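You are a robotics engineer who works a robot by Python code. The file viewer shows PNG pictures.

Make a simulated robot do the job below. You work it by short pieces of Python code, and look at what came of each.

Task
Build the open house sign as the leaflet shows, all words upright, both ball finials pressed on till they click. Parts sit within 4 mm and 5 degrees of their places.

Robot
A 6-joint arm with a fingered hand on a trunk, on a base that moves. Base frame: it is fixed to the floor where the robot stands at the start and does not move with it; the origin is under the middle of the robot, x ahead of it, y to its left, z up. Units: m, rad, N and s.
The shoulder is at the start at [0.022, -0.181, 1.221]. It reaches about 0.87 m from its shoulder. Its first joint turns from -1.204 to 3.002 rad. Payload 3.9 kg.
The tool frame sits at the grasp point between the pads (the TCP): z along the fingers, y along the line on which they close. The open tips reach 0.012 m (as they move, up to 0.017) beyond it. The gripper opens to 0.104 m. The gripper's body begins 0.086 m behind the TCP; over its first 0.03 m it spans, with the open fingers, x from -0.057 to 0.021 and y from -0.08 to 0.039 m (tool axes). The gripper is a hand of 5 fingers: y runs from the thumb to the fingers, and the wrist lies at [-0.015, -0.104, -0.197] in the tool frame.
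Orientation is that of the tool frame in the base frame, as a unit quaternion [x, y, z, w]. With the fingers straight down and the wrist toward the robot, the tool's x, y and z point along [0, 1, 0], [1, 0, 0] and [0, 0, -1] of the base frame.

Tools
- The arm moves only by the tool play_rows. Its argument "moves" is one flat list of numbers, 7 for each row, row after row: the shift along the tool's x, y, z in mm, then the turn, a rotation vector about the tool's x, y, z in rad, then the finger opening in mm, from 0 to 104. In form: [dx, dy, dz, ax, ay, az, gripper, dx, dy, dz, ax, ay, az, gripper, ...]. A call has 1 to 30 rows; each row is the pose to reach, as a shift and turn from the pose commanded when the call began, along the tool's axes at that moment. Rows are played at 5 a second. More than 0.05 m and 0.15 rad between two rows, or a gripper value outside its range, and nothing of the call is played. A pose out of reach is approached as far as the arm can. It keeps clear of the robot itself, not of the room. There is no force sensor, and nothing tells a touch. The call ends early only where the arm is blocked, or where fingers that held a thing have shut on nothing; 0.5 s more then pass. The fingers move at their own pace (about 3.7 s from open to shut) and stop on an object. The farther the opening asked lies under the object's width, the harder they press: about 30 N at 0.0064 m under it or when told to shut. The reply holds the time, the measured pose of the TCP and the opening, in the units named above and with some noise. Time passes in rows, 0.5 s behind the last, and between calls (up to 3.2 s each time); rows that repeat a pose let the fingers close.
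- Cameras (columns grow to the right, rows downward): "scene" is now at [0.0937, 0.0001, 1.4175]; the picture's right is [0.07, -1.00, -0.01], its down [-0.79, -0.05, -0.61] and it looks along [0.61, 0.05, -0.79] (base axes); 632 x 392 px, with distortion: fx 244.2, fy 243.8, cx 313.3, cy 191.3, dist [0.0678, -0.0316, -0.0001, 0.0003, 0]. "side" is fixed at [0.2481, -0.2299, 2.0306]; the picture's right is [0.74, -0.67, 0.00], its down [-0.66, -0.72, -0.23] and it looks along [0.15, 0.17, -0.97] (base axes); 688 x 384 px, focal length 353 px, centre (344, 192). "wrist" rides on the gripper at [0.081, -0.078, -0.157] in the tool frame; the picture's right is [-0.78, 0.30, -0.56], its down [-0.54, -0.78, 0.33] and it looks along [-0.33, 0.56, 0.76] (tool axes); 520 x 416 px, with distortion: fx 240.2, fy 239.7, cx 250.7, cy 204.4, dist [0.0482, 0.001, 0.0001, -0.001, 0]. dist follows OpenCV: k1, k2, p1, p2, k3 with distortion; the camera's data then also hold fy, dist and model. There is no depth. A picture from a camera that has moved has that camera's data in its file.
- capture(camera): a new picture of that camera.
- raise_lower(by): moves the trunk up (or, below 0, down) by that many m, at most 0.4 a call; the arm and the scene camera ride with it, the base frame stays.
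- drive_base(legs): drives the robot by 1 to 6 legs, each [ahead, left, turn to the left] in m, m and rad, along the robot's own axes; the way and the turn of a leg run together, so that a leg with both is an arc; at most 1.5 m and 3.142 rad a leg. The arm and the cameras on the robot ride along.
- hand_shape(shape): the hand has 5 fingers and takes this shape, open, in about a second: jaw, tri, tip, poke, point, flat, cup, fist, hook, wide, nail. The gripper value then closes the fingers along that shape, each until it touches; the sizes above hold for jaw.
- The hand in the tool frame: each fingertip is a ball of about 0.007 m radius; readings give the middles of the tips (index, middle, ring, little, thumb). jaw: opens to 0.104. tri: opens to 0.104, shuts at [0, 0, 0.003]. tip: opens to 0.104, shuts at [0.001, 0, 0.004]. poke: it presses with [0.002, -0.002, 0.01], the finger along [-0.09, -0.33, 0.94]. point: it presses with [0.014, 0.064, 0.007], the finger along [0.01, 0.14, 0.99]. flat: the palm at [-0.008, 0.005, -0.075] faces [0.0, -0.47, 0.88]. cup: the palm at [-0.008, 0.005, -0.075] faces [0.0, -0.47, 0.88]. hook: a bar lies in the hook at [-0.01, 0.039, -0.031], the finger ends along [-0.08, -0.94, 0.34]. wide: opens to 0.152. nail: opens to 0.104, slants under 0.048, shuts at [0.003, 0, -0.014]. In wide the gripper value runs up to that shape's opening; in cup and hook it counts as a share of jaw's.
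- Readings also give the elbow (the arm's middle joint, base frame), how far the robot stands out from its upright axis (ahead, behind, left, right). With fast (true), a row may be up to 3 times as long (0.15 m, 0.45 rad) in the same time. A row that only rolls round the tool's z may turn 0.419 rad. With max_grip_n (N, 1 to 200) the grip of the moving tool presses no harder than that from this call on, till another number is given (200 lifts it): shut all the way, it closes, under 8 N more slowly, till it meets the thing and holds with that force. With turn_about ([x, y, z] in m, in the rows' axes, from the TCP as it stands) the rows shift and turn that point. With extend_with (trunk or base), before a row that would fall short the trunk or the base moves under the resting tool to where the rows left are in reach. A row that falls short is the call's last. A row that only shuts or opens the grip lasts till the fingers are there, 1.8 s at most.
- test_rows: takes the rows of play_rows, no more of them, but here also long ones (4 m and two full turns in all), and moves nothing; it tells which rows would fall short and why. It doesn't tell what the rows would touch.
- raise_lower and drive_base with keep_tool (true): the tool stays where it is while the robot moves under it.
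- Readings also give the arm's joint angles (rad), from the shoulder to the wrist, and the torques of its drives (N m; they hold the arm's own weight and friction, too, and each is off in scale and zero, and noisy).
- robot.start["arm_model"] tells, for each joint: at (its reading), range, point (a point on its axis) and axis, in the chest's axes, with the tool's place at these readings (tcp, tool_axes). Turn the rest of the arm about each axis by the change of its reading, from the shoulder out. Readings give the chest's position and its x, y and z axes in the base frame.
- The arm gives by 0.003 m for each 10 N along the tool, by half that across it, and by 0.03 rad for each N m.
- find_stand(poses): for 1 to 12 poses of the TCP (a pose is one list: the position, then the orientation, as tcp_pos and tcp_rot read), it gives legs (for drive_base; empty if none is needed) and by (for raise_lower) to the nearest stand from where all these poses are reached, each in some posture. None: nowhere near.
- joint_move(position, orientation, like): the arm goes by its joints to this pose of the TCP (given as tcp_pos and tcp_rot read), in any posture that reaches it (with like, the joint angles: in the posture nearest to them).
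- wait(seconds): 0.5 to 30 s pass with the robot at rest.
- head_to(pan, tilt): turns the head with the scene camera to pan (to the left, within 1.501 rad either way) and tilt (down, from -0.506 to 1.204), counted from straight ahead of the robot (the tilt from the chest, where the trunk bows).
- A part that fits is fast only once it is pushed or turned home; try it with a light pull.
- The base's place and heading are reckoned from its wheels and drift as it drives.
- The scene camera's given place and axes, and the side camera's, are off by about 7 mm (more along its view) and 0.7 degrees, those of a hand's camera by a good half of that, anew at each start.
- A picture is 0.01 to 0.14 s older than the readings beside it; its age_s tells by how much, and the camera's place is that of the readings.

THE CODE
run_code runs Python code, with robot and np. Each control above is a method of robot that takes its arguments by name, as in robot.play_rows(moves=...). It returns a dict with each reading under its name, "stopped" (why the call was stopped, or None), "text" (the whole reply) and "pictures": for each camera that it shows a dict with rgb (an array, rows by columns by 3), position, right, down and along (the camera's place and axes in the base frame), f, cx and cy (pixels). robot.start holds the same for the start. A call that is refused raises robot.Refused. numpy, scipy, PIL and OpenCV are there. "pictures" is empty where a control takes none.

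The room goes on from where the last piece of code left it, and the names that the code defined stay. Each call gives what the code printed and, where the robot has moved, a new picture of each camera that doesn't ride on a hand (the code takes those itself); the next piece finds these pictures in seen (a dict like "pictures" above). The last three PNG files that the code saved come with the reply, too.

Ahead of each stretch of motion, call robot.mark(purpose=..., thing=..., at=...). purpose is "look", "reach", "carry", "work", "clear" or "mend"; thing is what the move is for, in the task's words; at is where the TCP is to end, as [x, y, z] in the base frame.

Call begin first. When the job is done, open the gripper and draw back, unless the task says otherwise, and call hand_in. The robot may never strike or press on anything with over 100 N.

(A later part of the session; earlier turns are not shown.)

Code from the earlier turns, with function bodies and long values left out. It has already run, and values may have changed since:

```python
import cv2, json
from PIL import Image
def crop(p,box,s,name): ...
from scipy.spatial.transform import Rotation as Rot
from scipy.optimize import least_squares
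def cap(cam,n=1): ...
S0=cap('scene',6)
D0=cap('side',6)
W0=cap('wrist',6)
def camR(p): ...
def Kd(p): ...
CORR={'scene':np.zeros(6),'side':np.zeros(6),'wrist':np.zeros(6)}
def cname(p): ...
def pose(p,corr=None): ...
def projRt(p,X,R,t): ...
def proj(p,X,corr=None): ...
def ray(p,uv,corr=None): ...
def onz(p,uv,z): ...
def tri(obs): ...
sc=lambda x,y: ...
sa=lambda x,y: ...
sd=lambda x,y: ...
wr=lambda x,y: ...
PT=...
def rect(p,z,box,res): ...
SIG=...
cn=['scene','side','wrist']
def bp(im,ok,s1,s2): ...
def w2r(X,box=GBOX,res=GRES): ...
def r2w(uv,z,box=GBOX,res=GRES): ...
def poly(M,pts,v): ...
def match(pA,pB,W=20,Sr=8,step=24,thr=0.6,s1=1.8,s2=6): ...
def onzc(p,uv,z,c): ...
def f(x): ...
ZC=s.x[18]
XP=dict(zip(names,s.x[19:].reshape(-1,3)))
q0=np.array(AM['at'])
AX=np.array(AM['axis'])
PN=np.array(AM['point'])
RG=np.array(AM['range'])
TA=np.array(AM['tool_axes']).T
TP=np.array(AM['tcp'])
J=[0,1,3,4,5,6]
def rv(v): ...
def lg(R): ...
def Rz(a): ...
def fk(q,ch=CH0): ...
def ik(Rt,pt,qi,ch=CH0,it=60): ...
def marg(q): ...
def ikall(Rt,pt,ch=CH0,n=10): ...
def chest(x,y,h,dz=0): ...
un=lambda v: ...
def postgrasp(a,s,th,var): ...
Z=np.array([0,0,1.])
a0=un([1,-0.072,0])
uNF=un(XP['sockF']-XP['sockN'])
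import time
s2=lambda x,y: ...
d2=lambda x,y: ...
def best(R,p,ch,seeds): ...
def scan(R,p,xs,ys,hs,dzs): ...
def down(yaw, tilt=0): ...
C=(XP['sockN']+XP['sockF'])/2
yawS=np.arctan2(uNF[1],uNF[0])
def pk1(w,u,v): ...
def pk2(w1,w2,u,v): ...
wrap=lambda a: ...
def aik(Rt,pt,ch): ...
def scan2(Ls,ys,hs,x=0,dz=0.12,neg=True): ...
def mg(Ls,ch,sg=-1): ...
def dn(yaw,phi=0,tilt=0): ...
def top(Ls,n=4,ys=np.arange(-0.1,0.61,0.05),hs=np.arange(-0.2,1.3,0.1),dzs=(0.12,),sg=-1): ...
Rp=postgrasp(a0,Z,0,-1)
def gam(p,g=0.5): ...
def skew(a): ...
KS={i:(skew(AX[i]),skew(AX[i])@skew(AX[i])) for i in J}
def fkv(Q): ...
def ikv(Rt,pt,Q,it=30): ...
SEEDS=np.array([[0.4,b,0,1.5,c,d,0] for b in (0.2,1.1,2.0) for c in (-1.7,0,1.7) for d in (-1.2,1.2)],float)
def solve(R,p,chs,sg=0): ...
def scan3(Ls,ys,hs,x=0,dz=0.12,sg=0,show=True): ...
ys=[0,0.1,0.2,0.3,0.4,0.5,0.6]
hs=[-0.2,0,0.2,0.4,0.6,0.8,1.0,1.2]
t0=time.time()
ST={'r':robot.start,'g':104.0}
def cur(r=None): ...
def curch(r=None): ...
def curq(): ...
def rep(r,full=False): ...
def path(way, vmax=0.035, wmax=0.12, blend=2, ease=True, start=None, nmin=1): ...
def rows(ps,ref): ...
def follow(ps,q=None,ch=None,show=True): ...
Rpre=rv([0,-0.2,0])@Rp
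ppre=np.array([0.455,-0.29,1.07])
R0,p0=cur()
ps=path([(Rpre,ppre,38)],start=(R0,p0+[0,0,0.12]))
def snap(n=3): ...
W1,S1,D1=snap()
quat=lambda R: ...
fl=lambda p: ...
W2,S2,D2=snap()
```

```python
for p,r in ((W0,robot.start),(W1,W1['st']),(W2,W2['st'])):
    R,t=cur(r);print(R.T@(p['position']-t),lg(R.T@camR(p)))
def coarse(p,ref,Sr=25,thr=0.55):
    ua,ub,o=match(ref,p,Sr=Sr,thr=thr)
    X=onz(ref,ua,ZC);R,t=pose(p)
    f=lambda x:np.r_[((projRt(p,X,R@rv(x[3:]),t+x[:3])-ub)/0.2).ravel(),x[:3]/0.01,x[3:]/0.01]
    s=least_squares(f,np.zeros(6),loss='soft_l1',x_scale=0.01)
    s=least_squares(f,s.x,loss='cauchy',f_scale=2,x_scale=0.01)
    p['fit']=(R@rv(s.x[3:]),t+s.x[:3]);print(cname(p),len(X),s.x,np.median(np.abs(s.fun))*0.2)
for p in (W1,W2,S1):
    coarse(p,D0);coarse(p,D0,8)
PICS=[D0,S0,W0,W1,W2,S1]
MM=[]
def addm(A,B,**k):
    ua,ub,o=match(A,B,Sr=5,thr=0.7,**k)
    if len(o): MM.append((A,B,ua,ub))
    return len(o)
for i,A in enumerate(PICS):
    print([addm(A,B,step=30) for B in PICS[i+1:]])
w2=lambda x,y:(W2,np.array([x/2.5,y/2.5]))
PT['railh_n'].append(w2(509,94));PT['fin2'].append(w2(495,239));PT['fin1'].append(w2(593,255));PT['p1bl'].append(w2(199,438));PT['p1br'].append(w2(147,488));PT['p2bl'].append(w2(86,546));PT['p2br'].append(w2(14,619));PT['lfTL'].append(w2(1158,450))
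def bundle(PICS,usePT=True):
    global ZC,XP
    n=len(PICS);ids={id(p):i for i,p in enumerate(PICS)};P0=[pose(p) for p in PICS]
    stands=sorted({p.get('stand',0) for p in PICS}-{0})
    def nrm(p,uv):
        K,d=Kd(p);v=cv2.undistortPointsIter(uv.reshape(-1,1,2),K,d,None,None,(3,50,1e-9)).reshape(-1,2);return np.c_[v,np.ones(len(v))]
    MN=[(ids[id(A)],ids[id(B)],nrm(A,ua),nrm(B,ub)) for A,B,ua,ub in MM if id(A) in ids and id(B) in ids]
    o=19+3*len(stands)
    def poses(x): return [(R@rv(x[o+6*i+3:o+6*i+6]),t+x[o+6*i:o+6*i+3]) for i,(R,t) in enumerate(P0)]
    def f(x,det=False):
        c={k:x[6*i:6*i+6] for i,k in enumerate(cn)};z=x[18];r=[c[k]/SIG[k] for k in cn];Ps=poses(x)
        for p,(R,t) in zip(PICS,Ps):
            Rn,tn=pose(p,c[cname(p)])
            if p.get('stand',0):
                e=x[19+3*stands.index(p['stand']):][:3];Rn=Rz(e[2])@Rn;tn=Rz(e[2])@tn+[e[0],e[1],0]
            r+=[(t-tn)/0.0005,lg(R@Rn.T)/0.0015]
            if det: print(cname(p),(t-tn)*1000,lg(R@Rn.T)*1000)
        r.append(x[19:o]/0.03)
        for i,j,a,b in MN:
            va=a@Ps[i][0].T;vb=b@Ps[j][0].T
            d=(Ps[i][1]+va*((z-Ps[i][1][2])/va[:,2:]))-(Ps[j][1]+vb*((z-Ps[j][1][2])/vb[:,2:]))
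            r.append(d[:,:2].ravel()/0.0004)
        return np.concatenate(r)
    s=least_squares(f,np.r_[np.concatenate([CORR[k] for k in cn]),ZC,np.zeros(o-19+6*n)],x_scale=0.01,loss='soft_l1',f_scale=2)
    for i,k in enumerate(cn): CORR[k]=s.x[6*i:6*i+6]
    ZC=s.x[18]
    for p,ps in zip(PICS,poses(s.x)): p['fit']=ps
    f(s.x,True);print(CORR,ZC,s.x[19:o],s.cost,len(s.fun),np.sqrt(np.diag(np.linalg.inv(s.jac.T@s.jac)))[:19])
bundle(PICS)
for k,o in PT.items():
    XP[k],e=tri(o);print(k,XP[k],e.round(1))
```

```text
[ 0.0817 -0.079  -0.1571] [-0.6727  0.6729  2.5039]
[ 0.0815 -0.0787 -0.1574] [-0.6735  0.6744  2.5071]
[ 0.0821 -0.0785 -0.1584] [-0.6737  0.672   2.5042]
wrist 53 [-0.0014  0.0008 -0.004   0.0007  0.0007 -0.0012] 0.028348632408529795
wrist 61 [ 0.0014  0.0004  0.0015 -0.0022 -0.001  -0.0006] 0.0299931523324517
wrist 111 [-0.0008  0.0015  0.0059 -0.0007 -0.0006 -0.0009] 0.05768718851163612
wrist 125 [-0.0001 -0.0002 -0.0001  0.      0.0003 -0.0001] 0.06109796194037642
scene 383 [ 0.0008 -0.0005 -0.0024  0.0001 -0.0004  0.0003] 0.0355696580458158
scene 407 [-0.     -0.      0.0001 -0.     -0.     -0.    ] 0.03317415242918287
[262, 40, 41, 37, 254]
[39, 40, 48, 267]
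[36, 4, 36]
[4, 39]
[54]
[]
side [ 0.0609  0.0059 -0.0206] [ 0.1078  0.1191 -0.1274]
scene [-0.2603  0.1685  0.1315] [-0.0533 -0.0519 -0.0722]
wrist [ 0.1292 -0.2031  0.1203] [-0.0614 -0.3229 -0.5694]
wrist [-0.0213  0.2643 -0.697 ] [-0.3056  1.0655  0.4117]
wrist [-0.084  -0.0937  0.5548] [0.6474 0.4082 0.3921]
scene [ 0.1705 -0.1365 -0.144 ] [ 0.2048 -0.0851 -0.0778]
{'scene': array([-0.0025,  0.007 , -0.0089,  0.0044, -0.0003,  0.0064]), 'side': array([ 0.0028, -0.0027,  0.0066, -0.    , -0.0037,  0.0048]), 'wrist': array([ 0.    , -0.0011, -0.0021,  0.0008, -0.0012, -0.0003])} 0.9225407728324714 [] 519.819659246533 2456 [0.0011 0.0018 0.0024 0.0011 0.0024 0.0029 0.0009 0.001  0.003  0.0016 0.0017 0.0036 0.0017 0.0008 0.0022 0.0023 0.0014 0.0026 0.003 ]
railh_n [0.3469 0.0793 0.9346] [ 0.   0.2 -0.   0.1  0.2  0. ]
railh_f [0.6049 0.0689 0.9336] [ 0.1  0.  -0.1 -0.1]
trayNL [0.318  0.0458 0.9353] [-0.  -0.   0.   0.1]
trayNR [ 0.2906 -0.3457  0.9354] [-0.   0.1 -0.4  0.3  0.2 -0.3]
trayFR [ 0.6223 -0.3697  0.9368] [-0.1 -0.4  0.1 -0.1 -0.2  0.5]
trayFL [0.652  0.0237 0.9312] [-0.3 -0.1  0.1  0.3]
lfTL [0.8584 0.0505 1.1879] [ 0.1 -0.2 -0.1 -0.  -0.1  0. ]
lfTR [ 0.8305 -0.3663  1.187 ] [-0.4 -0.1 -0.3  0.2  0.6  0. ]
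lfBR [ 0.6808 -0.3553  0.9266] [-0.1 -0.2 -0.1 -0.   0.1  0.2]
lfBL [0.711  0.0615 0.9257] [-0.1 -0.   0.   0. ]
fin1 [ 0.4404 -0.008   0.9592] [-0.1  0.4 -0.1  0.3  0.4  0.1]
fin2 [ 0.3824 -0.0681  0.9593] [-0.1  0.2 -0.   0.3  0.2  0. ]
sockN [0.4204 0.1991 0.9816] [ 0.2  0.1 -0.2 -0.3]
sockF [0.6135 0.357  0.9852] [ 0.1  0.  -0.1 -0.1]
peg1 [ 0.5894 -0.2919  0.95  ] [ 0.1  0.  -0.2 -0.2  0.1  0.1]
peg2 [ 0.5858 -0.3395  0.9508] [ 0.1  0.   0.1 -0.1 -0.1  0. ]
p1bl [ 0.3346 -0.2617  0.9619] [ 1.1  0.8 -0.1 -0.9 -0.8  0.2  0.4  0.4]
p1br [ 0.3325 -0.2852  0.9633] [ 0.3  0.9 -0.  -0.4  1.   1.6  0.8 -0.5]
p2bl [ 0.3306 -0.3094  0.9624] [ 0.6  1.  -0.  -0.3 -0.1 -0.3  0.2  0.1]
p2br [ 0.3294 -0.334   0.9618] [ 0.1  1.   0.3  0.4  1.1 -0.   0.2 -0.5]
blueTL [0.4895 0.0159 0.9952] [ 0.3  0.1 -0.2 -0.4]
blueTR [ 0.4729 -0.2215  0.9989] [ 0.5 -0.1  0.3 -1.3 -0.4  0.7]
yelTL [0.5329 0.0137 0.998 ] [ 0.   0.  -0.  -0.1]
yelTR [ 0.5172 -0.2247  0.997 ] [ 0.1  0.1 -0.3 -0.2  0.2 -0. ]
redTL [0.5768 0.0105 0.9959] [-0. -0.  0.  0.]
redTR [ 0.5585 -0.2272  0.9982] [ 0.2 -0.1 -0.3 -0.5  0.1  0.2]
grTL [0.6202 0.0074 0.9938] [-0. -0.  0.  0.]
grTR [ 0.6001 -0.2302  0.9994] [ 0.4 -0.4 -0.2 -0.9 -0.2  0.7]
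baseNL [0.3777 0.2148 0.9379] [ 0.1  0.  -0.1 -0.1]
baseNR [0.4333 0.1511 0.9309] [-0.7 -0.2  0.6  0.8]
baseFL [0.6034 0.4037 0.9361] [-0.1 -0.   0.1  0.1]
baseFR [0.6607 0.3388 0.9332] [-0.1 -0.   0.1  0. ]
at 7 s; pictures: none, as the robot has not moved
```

```python
def boxedges(lo,hi):
    E=[]
    for k in range(3):
        i,j=[m for m in range(3) if m!=k]
        for a in (lo[i],hi[i]):
            for b in (lo[j],hi[j]):
                A=np.zeros(3);A[i]=a;A[j]=b;B=A.copy();A[k]=lo[k];B[k]=hi[k];E.append((A,B))
    return E
DIM=dict(pw=.024,pd=.024,pl=.24,sw=.008,s0=.055,sd=.008,bl=.294,bw=.085,bt=.012,sp=.25,so=.034,si=.026,sh=.06,BL=.238,BT=.006,BH=.06,rl=.282,rw=.026,rt=.012)
def m_post(d):
    # x: slot side, z: up
    lo=(-d['pd']/2,-d['pw']/2,0);hi=(d['pd']/2,d['pw']/2,d['pl']);E=boxedges(lo,hi);x=hi[0];w=d['sw']/2
    E+=[((x,s*w,d['s0']),(x,s*w,d['pl'])) for s in (1,-1)]+[((x,-w,d['s0']),(x,w,d['s0']))]
    return np.array(E,float),[(lo,hi)]
def m_base(d):
    B=[((-d['bl']/2,-d['bw']/2,0),(d['bl']/2,d['bw']/2,d['bt']))];E=[]
    for s in (1,-1):
        c=s*d['sp']/2;o=d['so']/2;i=d['si']/2;B.append(((c-o,-o,d['bt']),(c+o,o,d['sh'])))
        q=[(c-i,-i,d['sh']),(c+i,-i,d['sh']),(c+i,i,d['sh']),(c-i,i,d['sh'])];E+=[(q[k],q[(k+1)%4]) for k in range(4)]
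    for b in B: E+=boxedges(*b)
    return np.array(E,float),B
def m_board(d):
    b=((-d['BL']/2,-d['BT']/2,-d['BH']),(d['BL']/2,d['BT']/2,0));return np.array(boxedges(*b)),[b]
def m_rail(d):
    b=((-d['rl']/2,-d['rw']/2,-d['rt']),(d['rl']/2,d['rw']/2,0));return np.array(boxedges(*b)),[b]
def visible(X,c,objs):
    ok=np.ones(len(X),bool)
    for (E,Bs),R,t in objs:
        o=(X-t)@R;dv=(c-t)@R-o;dv[np.abs(dv)<1e-9]=1e-9
        for lo,hi in Bs:
            t1=(np.array(lo)+5e-5-o)/dv;t2=(np.array(hi)-5e-5-o)/dv
            a=np.minimum(t1,t2).max(1);b=np.maximum(t1,t2).min(1);ok&=~((a<b)&(b>0)&(a<1))
    return ok
def samples(p,objs,step=2.5,trim=2,occ=()):
    out=[];c=pose(p)[1];h,w=p['rgb'].shape[:2]
    for k,((E,Bs),R,t) in enumerate(objs):
        for e,(A,B) in enumerate(E@R.T+t):
            if ((np.array([A,B])-c)@pose(p)[0][:,2]).min()<0.01: continue
            L=min(1500,np.linalg.norm(np.diff(proj(p,[A,B]),axis=0)))
            if L<2*trim+0.5: continue
            f=np.linspace(trim/L,1-trim/L,max(2,int((L-2*trim)/step)+1));X=A+f[:,None]*(B-A)
            uv=proj(p,X);d=proj(p,X+1e-3*(B-A))-uv;d/=np.linalg.norm(d,axis=1)[:,None]
            ok=visible(X,c,list(objs)+list(occ))&(uv[:,0]>4)&(uv[:,0]<w-4)&(uv[:,1]>4)&(uv[:,1]<h-4)
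            out+=[(k,e,f[i],*uv[i],-d[i,1],d[i,0]) for i in np.where(ok)[0]]
    return np.array(out).reshape(-1,7)
def measure(p,S,r=2.5,thr=6):
    ts=np.arange(-r-.5,r+.51,.125);U=S[:,None,3:5]+ts[None,:,None]*S[:,None,5:7]-0.5;T=np.c_[S[:,6],-S[:,5]][:,None]
    im=p['rgb'].astype(np.float32)
    pr=np.mean([cv2.remap(im,(U+k*T)[...,0].astype(np.float32),(U+k*T)[...,1].astype(np.float32),cv2.INTER_CUBIC) for k in (-1,0,1)],0)
    g=np.linalg.norm(pr[:,8:]-pr[:,:-8],axis=2)/1.73;tt=ts[4:-4]
    pk=np.zeros_like(g,bool);pk[:,1:-1]=(g[:,1:-1]>=g[:,2:])&(g[:,1:-1]>g[:,:-2])
    sc_=np.where(pk&(g>thr),g*np.exp(-(tt/r)**2*1.5),0);i=sc_.argmax(1);ok=sc_.max(1)>0
    return S[:,3:5]+tt[i][:,None]*S[:,5:7],ok
def fit(build,x0,sig,pics,rs=(3,2,1.5),occ=(),masks={},sel=None,thr=6,near=2.0,quiet=False):
    x0=np.array(x0,float);x=x0.copy();sig=np.array(sig,float)
    for r in rs:
        obs=[]
        for p in pics:
            S=samples(p,build(x,p),occ=occ)
            if len(S)==0: continue
            Sd=samples(p,build(x,p),step=1,occ=occ)
            dd=np.linalg.norm(S[:,None,3:5]-Sd[None,:,3:5],axis=2);oth=(S[:,None,0]!=Sd[None,:,0])|(S[:,None,1]!=Sd[None,:,1]);par=np.abs(S[:,5:7]@Sd[:,5:7].T)>0.9
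            S=S[~((dd<near)&oth&par).any(1)]
            if id(p) in masks: S=S[masks[id(p)][S[:,4].astype(int),S[:,3].astype(int)]==0]
            if sel is not None: S=S[sel(p,S)]
            if len(S)==0: continue
            m,ok=measure(p,S,r,thr);obs.append((p,S[ok],m[ok]))
        def f(x):
            res=[(x-x0)/sig]
            for p,S,m in obs:
                X=np.zeros((len(S),3))
                for k,((E,Bs),R,t) in enumerate(build(x,p)):
                    i=S[:,0]==k;e=E[S[i,1].astype(int)];X[i]=(e[:,0]+S[i,2:3]*(e[:,1]-e[:,0]))@R.T+t
                res.append(((proj(p,X)-m)*S[:,5:7]).sum(1)/0.4)
            return np.concatenate(res)
        n0=len(x)
        def loss(z):
            o=np.vstack([np.log1p(z),1/(1+z),-1/(1+z)**2]);o[0,:n0]=z[:n0];o[1,:n0]=1;o[2,:n0]=0;return o
        s=least_squares(f,x,x_scale=sig,loss='soft_l1' if r>2.5 else loss);x=s.x
    if not quiet:
        o=n0
        for p,S,m in obs: print(cname(p),len(S),'res %.2f'%(np.median(np.abs(s.fun[o:o+len(S)]))*0.4),end='; ');o+=len(S)
        print('sd',(np.sqrt(np.diag(np.linalg.pinv(s.jac.T@s.jac)))*1000).round(2))
    return x
def over(p,objs,box=None,s=None,pts=(),g=1.0,pad=12,size=900):
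    S=samples(p,objs,step=1.2,trim=0)
    h,w=p['rgb'].shape[:2]
    if box is None: box=(max(0,int(S[:,3].min()-pad)),max(0,int(S[:,4].min()-pad)),min(w,int(S[:,3].max()+pad)),min(h,int(S[:,4].max()+pad)))
    box=(max(0,box[0]),max(0,box[1]),min(w,box[2]),min(h,box[3]))
    s=s or size/max(box[2]-box[0],box[3]-box[1])
    im=cv2.resize(gam(p,g)['rgb'][box[1]:box[3],box[0]:box[2]],None,fx=s,fy=s,interpolation=cv2.INTER_CUBIC)
    for u in (S[:,3:5]-box[:2])*s: cv2.circle(im,(int(u[0]),int(u[1])),1,(255,0,255),-1)
    for X in pts:
        u=(proj(p,X)[0]-box[:2])*s;cv2.drawMarker(im,(int(u[0]),int(u[1])),(0,255,0),cv2.MARKER_CROSS,12,1)
    return im
def save(ims,name):
    h=max(i.shape[0] for i in ims);Image.fromarray(np.hstack([np.pad(i,((0,h-i.shape[0]),(0,4),(0,0))) for i in ims])).save(name)
def around(p,X,r):
    u=proj(p,X)[0];return (int(u[0]-r),int(u[1]-r),int(u[0]+r),int(u[1]+r))
Rlie=np.c_[Z,np.cross([1,0,0],Z),[1,0,0]]
def b_posts(x,p=None):
    d=dict(DIM,pw=x[7],pd=x[8],pl=x[9],sw=x[10],s0=x[11]);m=m_post(d)
    return [(m,Rz(x[2])@Rlie,np.array([x[0],x[1],x[6]])),(m,Rz(x[5])@Rlie,np.array([x[3],x[4],x[6]]))]
xp=fit(b_posts,[.3335,-.2735,-.072,.33,-.3217,-.072,.95,.024,.024,.24,.008,.055],[.005,.005,.03]*2+[.005]+[.003]*5,[W2,W0,W1,S0,S1,D0],rs=(4,3,2,1.5))
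print(xp)
def b_base(x,p=None):
    d=dict(DIM,**dict(zip(('bl','bw','bt','sp','so','si','sh'),x[3:])));return [(m_base(d),Rz(x[2]),np.array([x[0],x[1],ZC]))]
xb=fit(b_base,[.5175,.278,yawS]+[DIM[k] for k in ('bl','bw','bt','sp','so','si','sh')],[.005,.005,.03]+[.004]*7,[W2,S0,S1,D0],thr=4,near=1.5)
print(xb)
save([over(W2,b_posts(xp)),over(S0,b_posts(xp))],'a.png');save([over(p,b_base(xb),g=.6,size=650) for p in (W2,S0,D0)],'b.png')
R,t=cur();tips=np.array(ST['r']['fingertips'])@R.T+t
save([over(p,[],around(p,t,r),pts=tips,size=600) for p,r in ((W2,130),(S2,50),(D2,45))],'c.png')
```

```text
wrist 764 res 0.12; wrist 261 res 0.12; wrist 209 res 0.13; scene 326 res 0.12; scene 285 res 0.12; side 158 res 0.25; sd [0.08 0.05 0.36 0.06 0.05 0.37 0.08 0.04 0.16 0.23 0.05 0.35]
[ 0.3335 -0.2741 -0.0693  0.3302 -0.3218 -0.0693  0.9523  0.0241  0.0234  0.2342  0.0068  0.0535]
wrist 167 res 0.26; scene 109 res 0.20; scene 85 res 0.14; side 82 res 0.15; sd [0.17 0.22 1.1  0.51 0.35 0.24 0.5  0.24 0.74 0.42]
[0.5169 0.2773 0.6925 0.2978 0.0875 0.0147 0.2499 0.0335 0.0236 0.0599]
at 7 s; pictures: a.png, b.png, c.png
```

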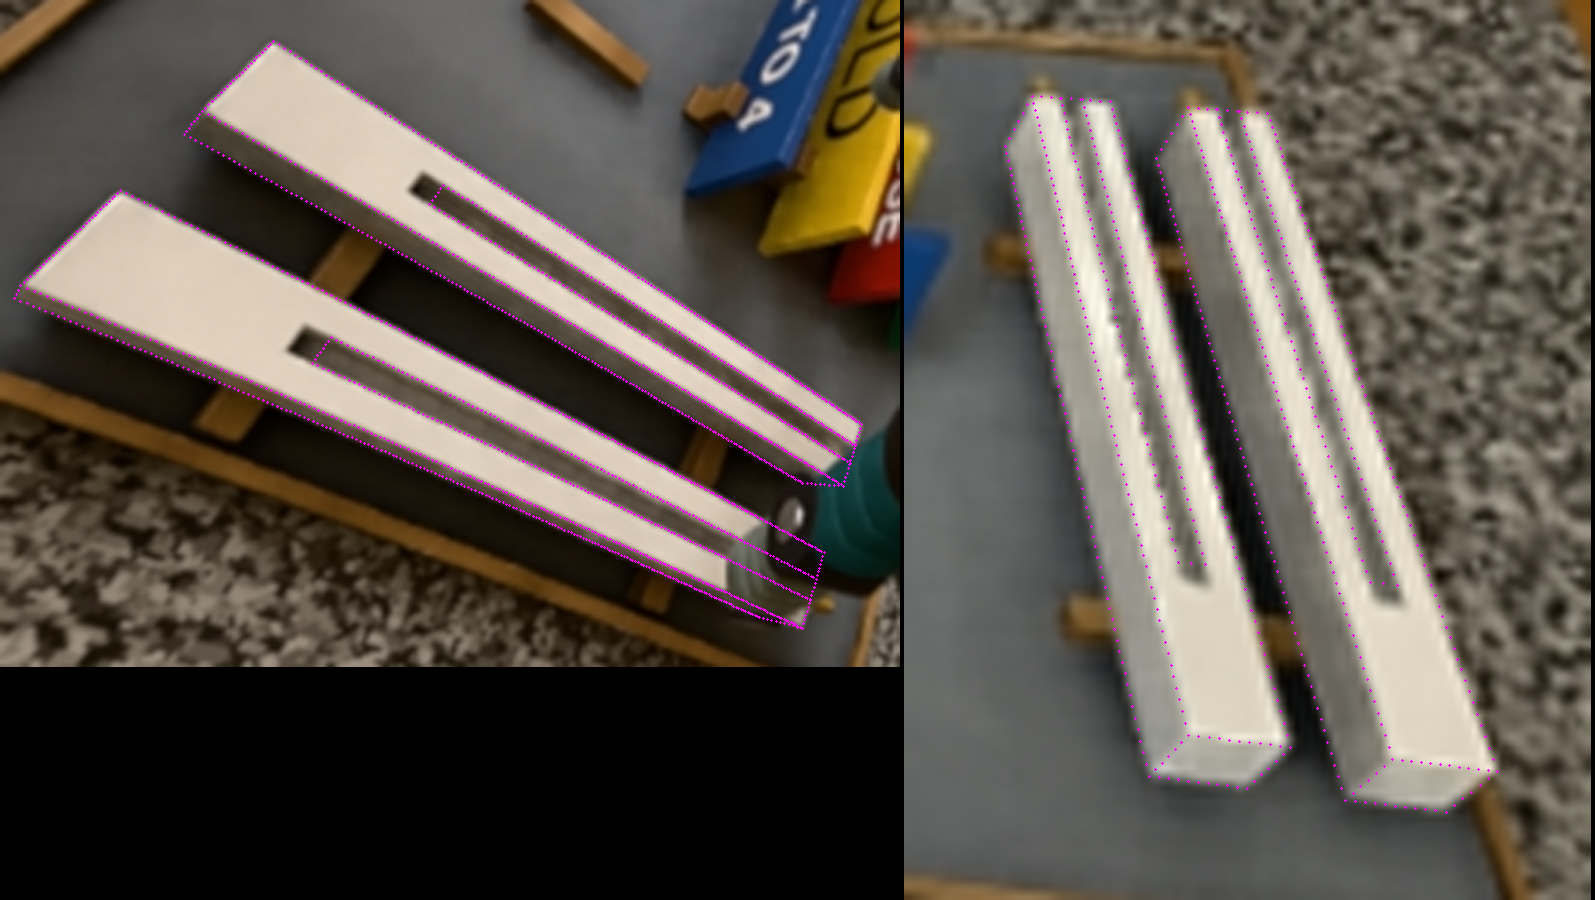

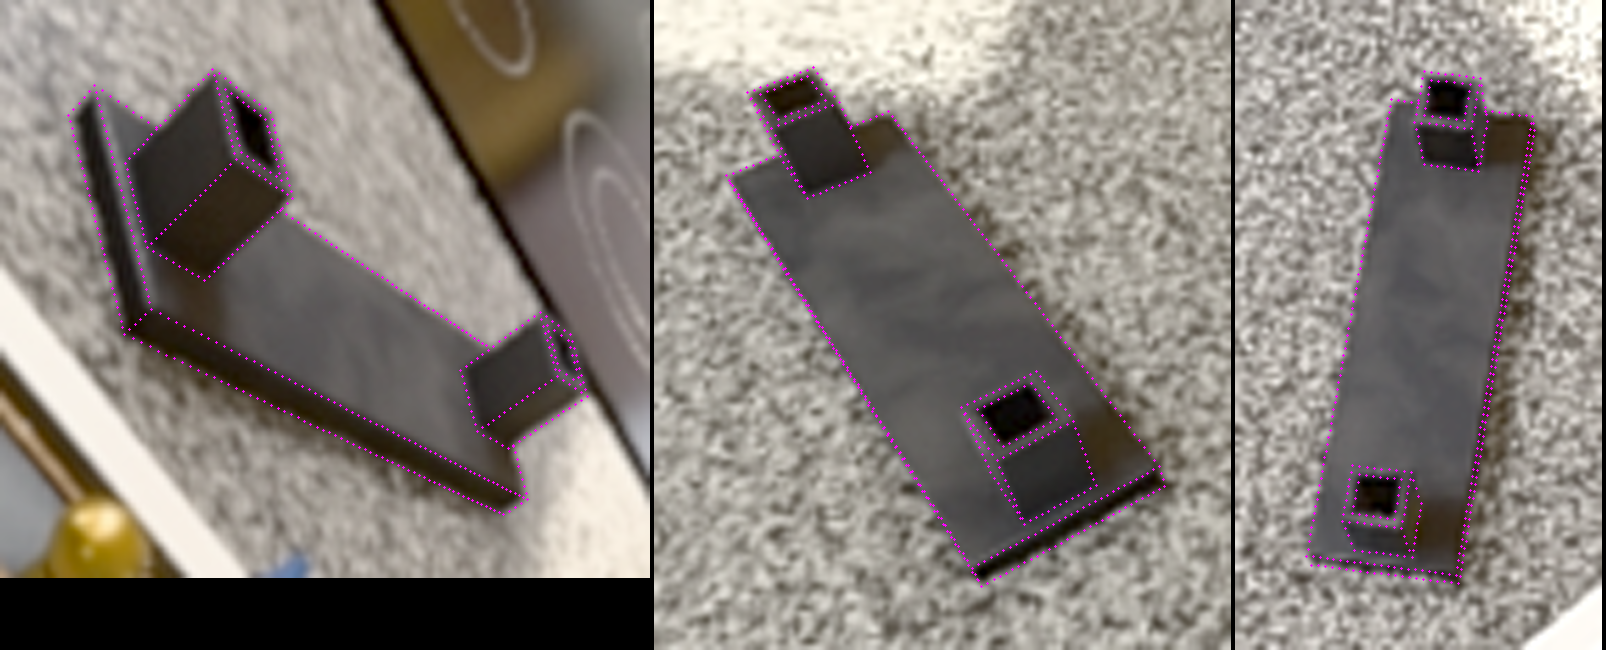

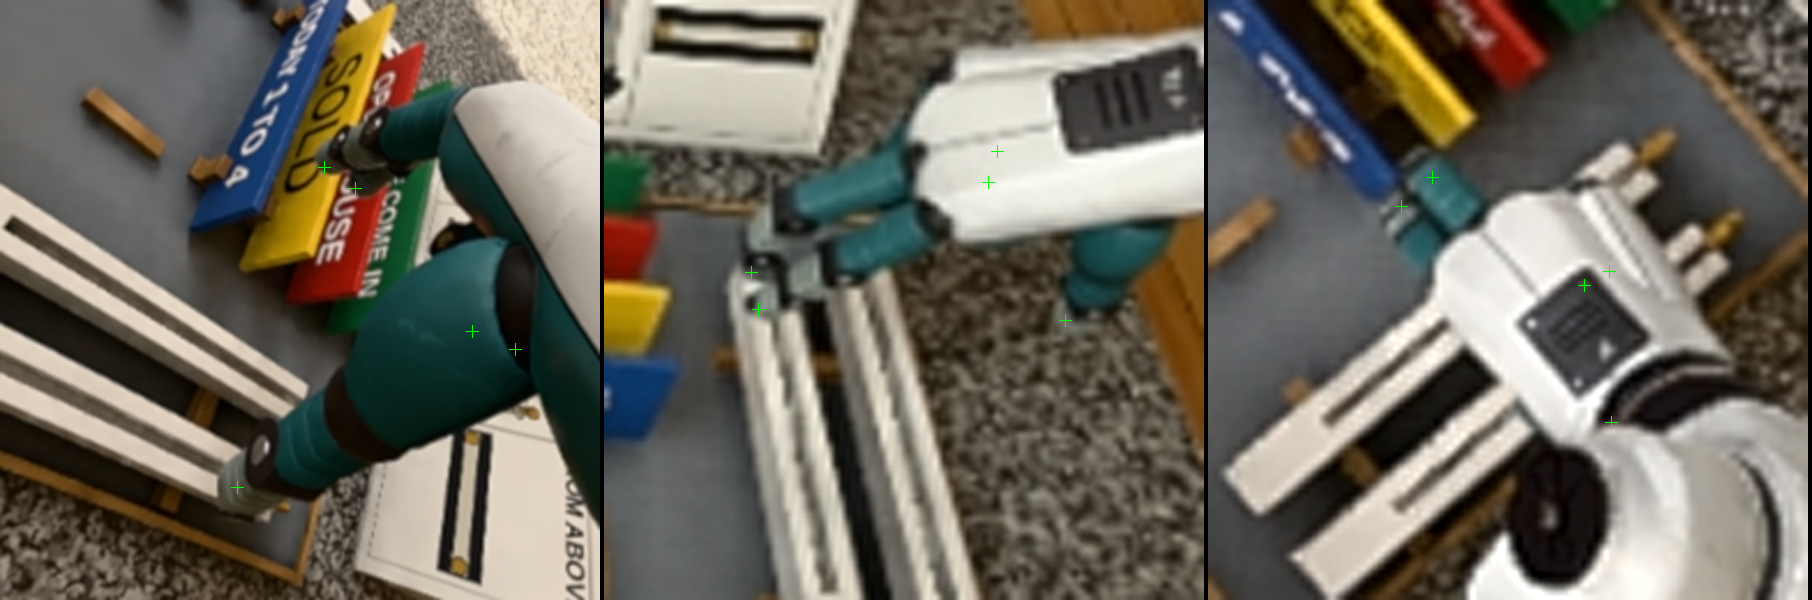

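```python
DIM.update(pw=.0238,pd=.0238,pl=.234,sw=.007,s0=.049);DIM.update(dict(zip(('bl','bw','bt','sp','so','si','sh'),xb[3:])))
ST['cmd']=(Rpre,ppre);ST['g']=102.
def play(ps,**k):
    for i in range(0,len(ps),30):
        c=ps[i:i+30];r=robot.play_rows(moves=rows(c,ST['cmd']),**k);ST['cmd']=c[-1][:2];ST['g']=c[-1][2];ST['r']=r
        R,p=cur(r)
        if r['stopped'] or np.linalg.norm(p-c[-1][1])>0.012:
            print(r['text']);ST['cmd']=(R,p);break
    rep(r);print('  off mm',((p-c[-1][1])*1000).round(1),'mrad',(lg(R@c[-1][0].T)*1000).round(0));return r
def go(way,grip=None,**k):
    ps=path(way,start=ST['cmd'],**k);return play(ps,**({'max_grip_n':grip} if grip else {}))
def test(ps):
    print(robot.test_rows(moves=rows(ps,ST['cmd']))['text'])
a0=np.array([np.cos(-.0693),np.sin(-.0693),0]);Rp=postgrasp(a0,Z,0,-1)
pg=np.array([xp[3],xp[4],0.956])+0.13*a0
ps=path([(Rp,pg+[0,0,0.035],31)],start=ST['cmd']);follow(ps,show=False);test(ps+[(Rp,pg,31)])
```

```text
rows 15 max err 0.0002 min margin 0.11 max dq 0.03 [ 0.49  0.58  0.    1.52  1.25 -1.9  -1.27]
every row is in reach
fingertips at the last pose, as now bent (base frame): [[0.455, -0.272, 0.953], [0.473, -0.273, 0.952], [0.484, -0.34, 1.011], [0.495, -0.342, 1.017], [0.456, -0.391, 0.954]]
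at 7 s; pictures: scene, side
```

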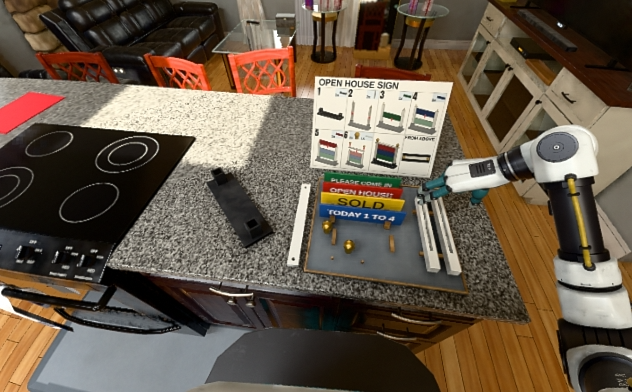

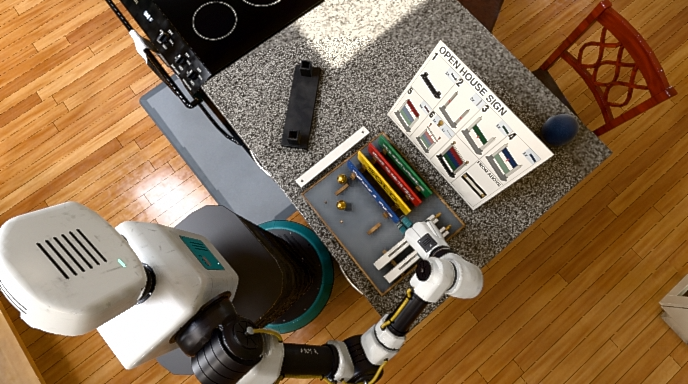

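```python
robot.mark(purpose='reach',thing='first post',at=fl(pg))
play(ps);print(ST['r']['fingertips'])
W3,S3,D3=snap()
coarse(W3,W2,10);coarse(S3,S1,10)
R,t=cur();tips=np.array(ST['r']['fingertips'])[[0,1,4]]@R.T+t
save([over(W3,b_posts(xp),(0,0,520,416),s=2.5,pts=tips)],'a.png')
save([over(p,b_posts(xp),around(p,t,r),pts=tips,size=750) for p,r in ((W3,70),(S3,35))],'b.png')
```

```text
t 10.4 stop None tcp [0.4599, -0.3309, 0.9902] w 0.0284 q [0.492, 0.571, 0.0, 1.522, 1.246, -1.901, -1.26] tq [14.11, 7.48, 0.98, 5.59, 0.01, 0.18, -0.02] base [-0.0002, 0.0001, 0.001]
  off mm [ 0.  -0.1 -0.8] mrad [ 2. -2. -1.]
[[0.008, 0.0208, 0.0033], [-0.0091, 0.0202, 0.0035], [-0.0247, -0.0071, -0.055], [-0.0365, -0.0083, -0.0632], [0.0002, -0.0182, 0.0027]]
wrist 42 [-0.0018 -0.0009  0.0027 -0.0002 -0.0002 -0.0024] 0.07734277830471115
scene 407 [-0.0001 -0.     -0.0004  0.0004 -0.0001  0.0001] 0.014819045047204327
at 10 s; pictures: scene, side, a.png, b.png
```

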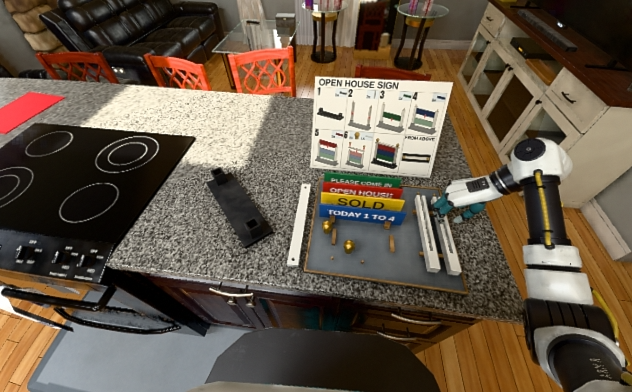

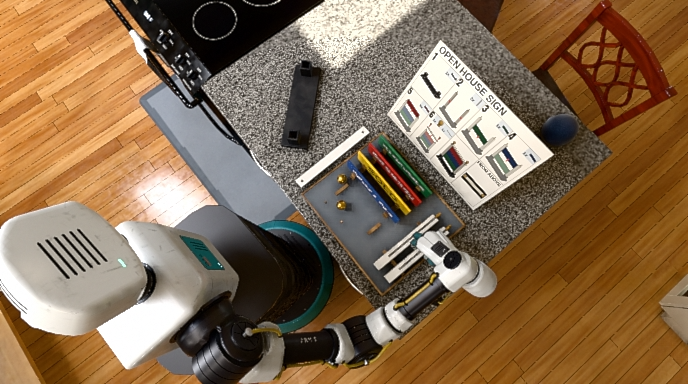

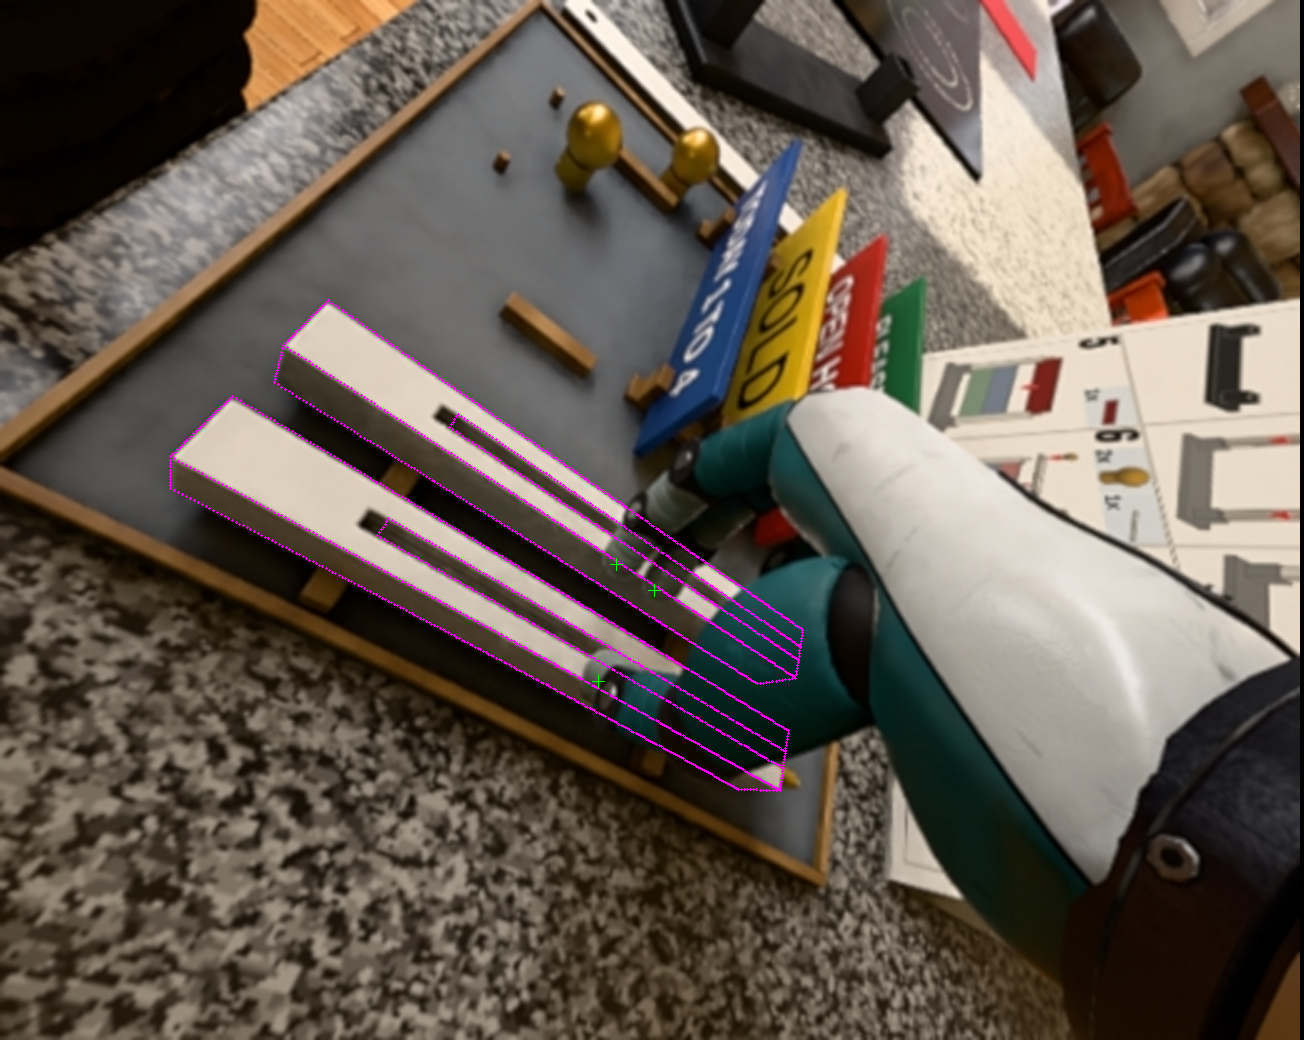

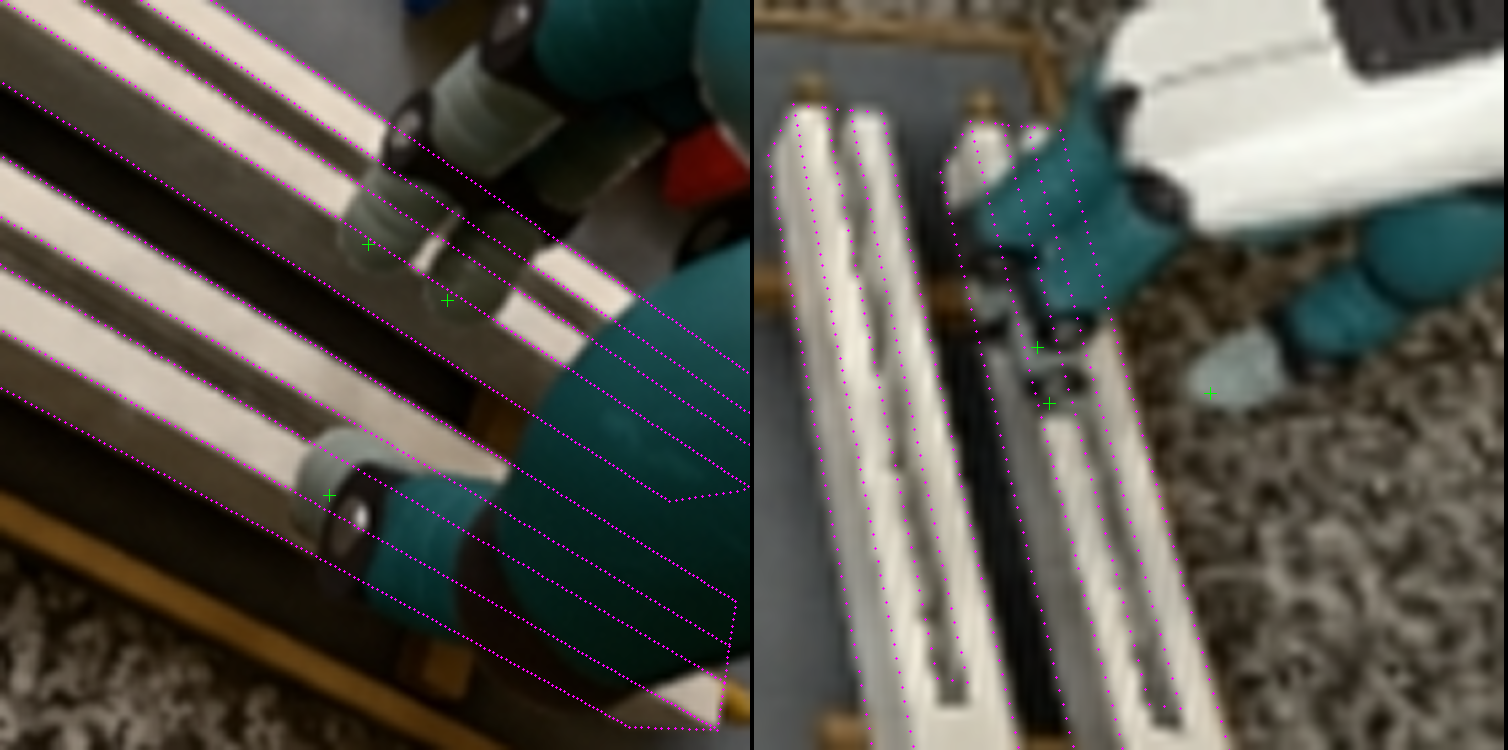

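```python
PICS.append(W3)
MM=[]
for i,A in enumerate(PICS):
    print([addm(A,B,step=(40 if 'wrist' not in (cname(A),cname(B)) else 22),W=16 if cname(B)=='wrist' else 20) for B in PICS[i+1:]])
def prune(th=0.001):
    global MM
    N=[]
    for A,B,ua,ub in MM:
        k=np.linalg.norm(onz(A,ua,ZC)-onz(B,ub,ZC),axis=1)<th
        if k.any(): N.append((A,B,ua[k],ub[k]))
    MM=N
bundle(PICS);prune();bundle(PICS)
xp[11]=.049
xp=fit(b_posts,xp,[.005,.005,.03]*2+[.005]+[.003]*5,[W3,W2,W0,W1,S0,S1,D0]);print(xp)
xb=fit(b_base,xb,[.005,.005,.03]+[.004]*7,[W3,W2,S0,S1,D0],thr=4,near=1.5);print(xb)
```

```text
[145, 84, 84, 83, 142, 46]
[82, 79, 101, 148, 80]
[71, 5, 66, 13]
[5, 69, 10]
[96, 59]
[84]
[]
side [ 0.052   0.0209 -0.0322] [ 0.0848  0.1187 -0.0857]
scene [-0.1829  0.2124  0.1687] [-0.1191 -0.0792 -0.0787]
wrist [ 0.2166 -0.5598 -0.2438] [ 0.3038 -0.0181 -1.0465]
wrist [-0.0935  0.6269 -1.4382] [-1.0174  0.8463 -0.1412]
wrist [0.3777 0.3567 0.2033] [1.2826 0.5227 0.1877]
scene [ 0.0939 -0.173  -0.2007] [ 0.2641 -0.0583 -0.0285]
wrist [-0.4864 -0.4856  2.3691] [-0.4516  0.1802  1.6342]
{'scene': array([-0.003 ,  0.0093, -0.0063,  0.0044, -0.0009,  0.0052]), 'side': array([ 0.0016, -0.0028,  0.0104, -0.0005, -0.0035,  0.0034]), 'wrist': array([-0.0018, -0.0014, -0.0005,  0.001 , -0.0023, -0.002 ])} 0.9196853932880299 [] 1198.757482513175 3164 [0.0011 0.0016 0.0022 0.0011 0.0023 0.0028 0.0008 0.001  0.0028 0.0016 0.0017 0.0035 0.0015 0.0008 0.0018 0.0021 0.0013 0.0026 0.0025]
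side [ 0.0531  0.0213 -0.0244] [ 0.1022  0.1089 -0.1216]
scene [-0.1664  0.213  -0.068 ] [-0.0918 -0.0781 -0.0746]
wrist [ 0.2344 -0.546   0.0586] [ 0.3744 -0.2189 -1.0075]
wrist [-0.1587  0.528  -0.7221] [-0.8307  0.5868 -0.0844]
wrist [ 0.379   0.4238 -0.3128] [1.0373 0.3595 0.0431]
scene [ 0.0651 -0.1587  0.0393] [ 0.2417 -0.0608 -0.0672]
wrist [-0.4105 -0.505   1.8379] [-0.682   0.1477  1.5079]
{'scene': array([-0.0042,  0.009 , -0.007 ,  0.0044, -0.0004,  0.0062]), 'side': array([ 0.0016, -0.0031,  0.008 ,  0.0001, -0.0034,  0.0045]), 'wrist': array([-0.0016, -0.001 , -0.0007,  0.0005, -0.002 , -0.001 ])} 0.9183380735560798 [] 564.9731621867181 2960 [0.0011 0.0016 0.0021 0.0011 0.0023 0.0028 0.0008 0.001  0.0026 0.0016 0.0017 0.0035 0.0014 0.0007 0.0018 0.0021 0.0013 0.0026 0.0024]
wrist 677 res 0.13; wrist 778 res 0.12; wrist 264 res 0.12; wrist 215 res 0.25; scene 330 res 0.12; scene 288 res 0.12; side 160 res 0.25; sd [0.07 0.04 0.3  0.07 0.03 0.28 0.06 0.03 0.09 0.19 0.04 0.13]
[ 0.3338 -0.2731 -0.0692  0.3304 -0.321  -0.0691  0.9481  0.0241  0.0237  0.2349  0.0068  0.047 ]
wrist 159 res 0.18; wrist 169 res 0.25; scene 105 res 0.20; scene 84 res 0.22; side 91 res 0.23; sd [0.13 0.19 0.97 0.5  0.27 0.13 0.43 0.19 0.69 0.31]
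[0.5173 0.2794 0.6913 0.2978 0.0869 0.0155 0.25   0.0334 0.0239 0.0601]
at 10 s; pictures: none, as the robot has not moved
```

```python
W0['st']=robot.start
ms=[(cur(p['st'])[0].T@camR(p),cur(p['st'])[0].T@(p['position']-cur(p['st'])[1])) for p in (W0,W1,W2,W3)]
RM=Rot.from_matrix([m[0] for m in ms]).mean().as_matrix();TM=np.array([0.0814,-0.0784,-0.1574]);print([m[1] for m in ms])
def tcpmap(W):
    c=CORR['wrist'];Rm=RM@rv(c[3:]);tm=TM+RM@c[:3];R,t=pose(W);Rt=R@Rm.T;return Rt,t-Rt@tm
def setT(W):
    Rt,tt=tcpmap(W);Rc,tc=ST['cmd'];Q=Rc@Rt.T;ST['T']=(Q,tc-Q@tt);print('tcp in map',tt,'cmd-map mm',((tc-tt)*1000).round(1),'mrad',(lg(Q)*1000).round(1))
def m2r(way): 
    Q,d=ST['T'];return [(Q@R,Q@np.array(p,float)+d,g) for R,p,g in way]
setT(W3)
DIM.update(s0=.048,pl=.2345)
pg=np.array([xp[3],xp[4],xp[6]+0.004])+0.13*a0
go(m2r([(Rp,pg+[0,-0.0005,0.024],35),(Rp,pg+[0,-0.0005,0],35)]),vmax=0.008);print(ST['r']['fingertips'])
W4,S4,D4=snap();coarse(W4,W3,10);coarse(S4,S1,10)
R,t=tcpmap(W4);print(t,pg);tips=np.array(ST['r']['fingertips'])[[0,1,4]]@R.T+t
save([over(p,b_posts(xp),around(p,t,r),pts=tips,size=750) for p,r in ((W4,90),(S4,45))],'b.png')
```

```text
[array([ 0.0817, -0.079 , -0.1571]), array([ 0.0815, -0.0787, -0.1574]), array([ 0.0821, -0.0785, -0.1584]), array([ 0.0804, -0.0767, -0.1559])]
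tcp in map [ 0.4606 -0.3299  0.9905] cmd-map mm [-0.8 -0.9  0.5] mrad [-1.3  2.   0.9]
t 12.4 stop None tcp [0.4599, -0.3316, 0.9572] w 0.0363 q [0.466, 0.545, 0.0, 1.452, 1.199, -1.848, -1.344] tq [9.86, 5.36, 1.04, 2.87, -0.58, -0.09, -0.08] base [-0.0002, 0.0001, 0.001]
  off mm [ 0.6 -0.2  4.6] mrad [ 9. -8. -4.]
[[0.0091, 0.0249, 0.004], [-0.0084, 0.0225, 0.0028], [-0.0247, -0.0071, -0.055], [-0.0374, -0.0082, -0.0626], [0.0, -0.0255, 0.0033]]
wrist 21 [-0.0013  0.001  -0.0009 -0.0018  0.0024 -0.0027] 0.05118863670393381
scene 411 [-0.0002 -0.0001 -0.0001  0.0001 -0.0001  0.0003] 0.012881608395559851
[ 0.4592 -0.3309  0.9565] [ 0.4601 -0.33    0.9521]
at 12 s; pictures: scene, side, b.png
```

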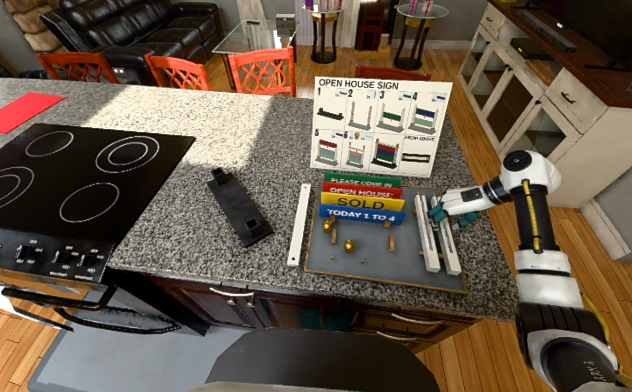

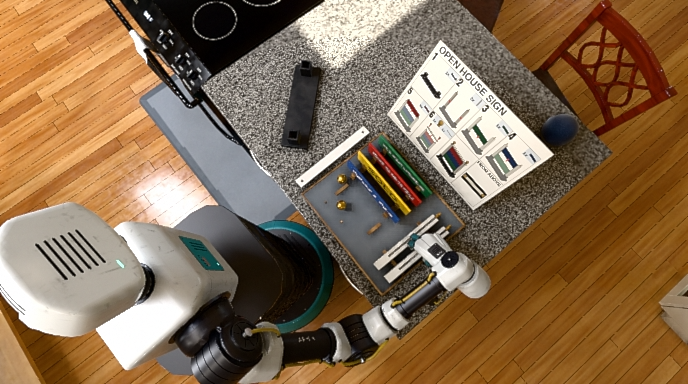

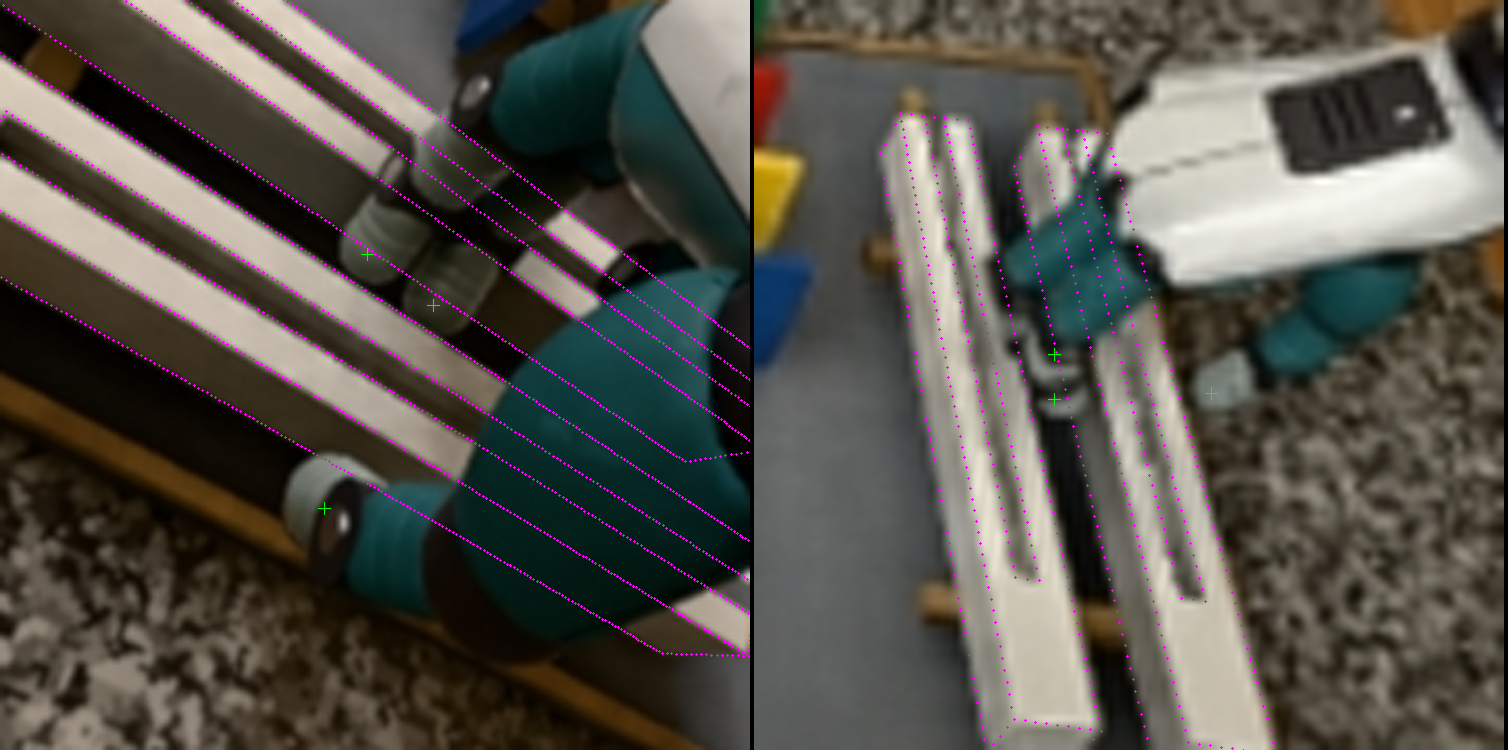

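```python
def grip(gs,**k):
    R,p=ST['cmd'];r=play([(R,p,g) for g in gs],**k);print(r['fingertips']);return r
grip([28,0],max_grip_n=28)
W5,S5,D5=snap();coarse(W5,W3,10);coarse(S5,S1,10)
R,t=tcpmap(W5);print(t,pg);tips=np.array(ST['r']['fingertips'])[[0,1,4]]@R.T+t
save([over(W5,b_posts(xp),(40,110,340,340),pts=tips,size=1000),over(S5,b_posts(xp),around(S5,t,48),pts=tips,size=750)],'b.png')
```

```text
t 13.5 stop None tcp [0.4586, -0.3304, 0.9578] w 0.0221 q [0.468, 0.543, 0.0, 1.45, 1.201, -1.85, -1.346] tq [9.93, 6.34, 1.01, 3.28, -0.83, 0.33, -0.15] base [-0.0002, 0.0001, 0.001]
  off mm [-0.7  1.   5.2] mrad [11. -8.  0.]
[[0.0071, 0.0176, 0.0036], [-0.0087, 0.0172, 0.0022], [-0.025, -0.0071, -0.0621], [-0.0358, -0.0084, -0.0682], [0.0009, -0.0157, 0.0025]]
wrist 19 [ 0.0004  0.0011 -0.0001 -0.0011  0.0007 -0.0028] 0.052940357284533945
scene 410 [-0.0001  0.0001 -0.0001  0.0001  0.      0.0002] 0.014237389677163037
[ 0.4589 -0.3302  0.9565] [ 0.4601 -0.33    0.9521]
at 14 s; pictures: scene, side, b.png
```

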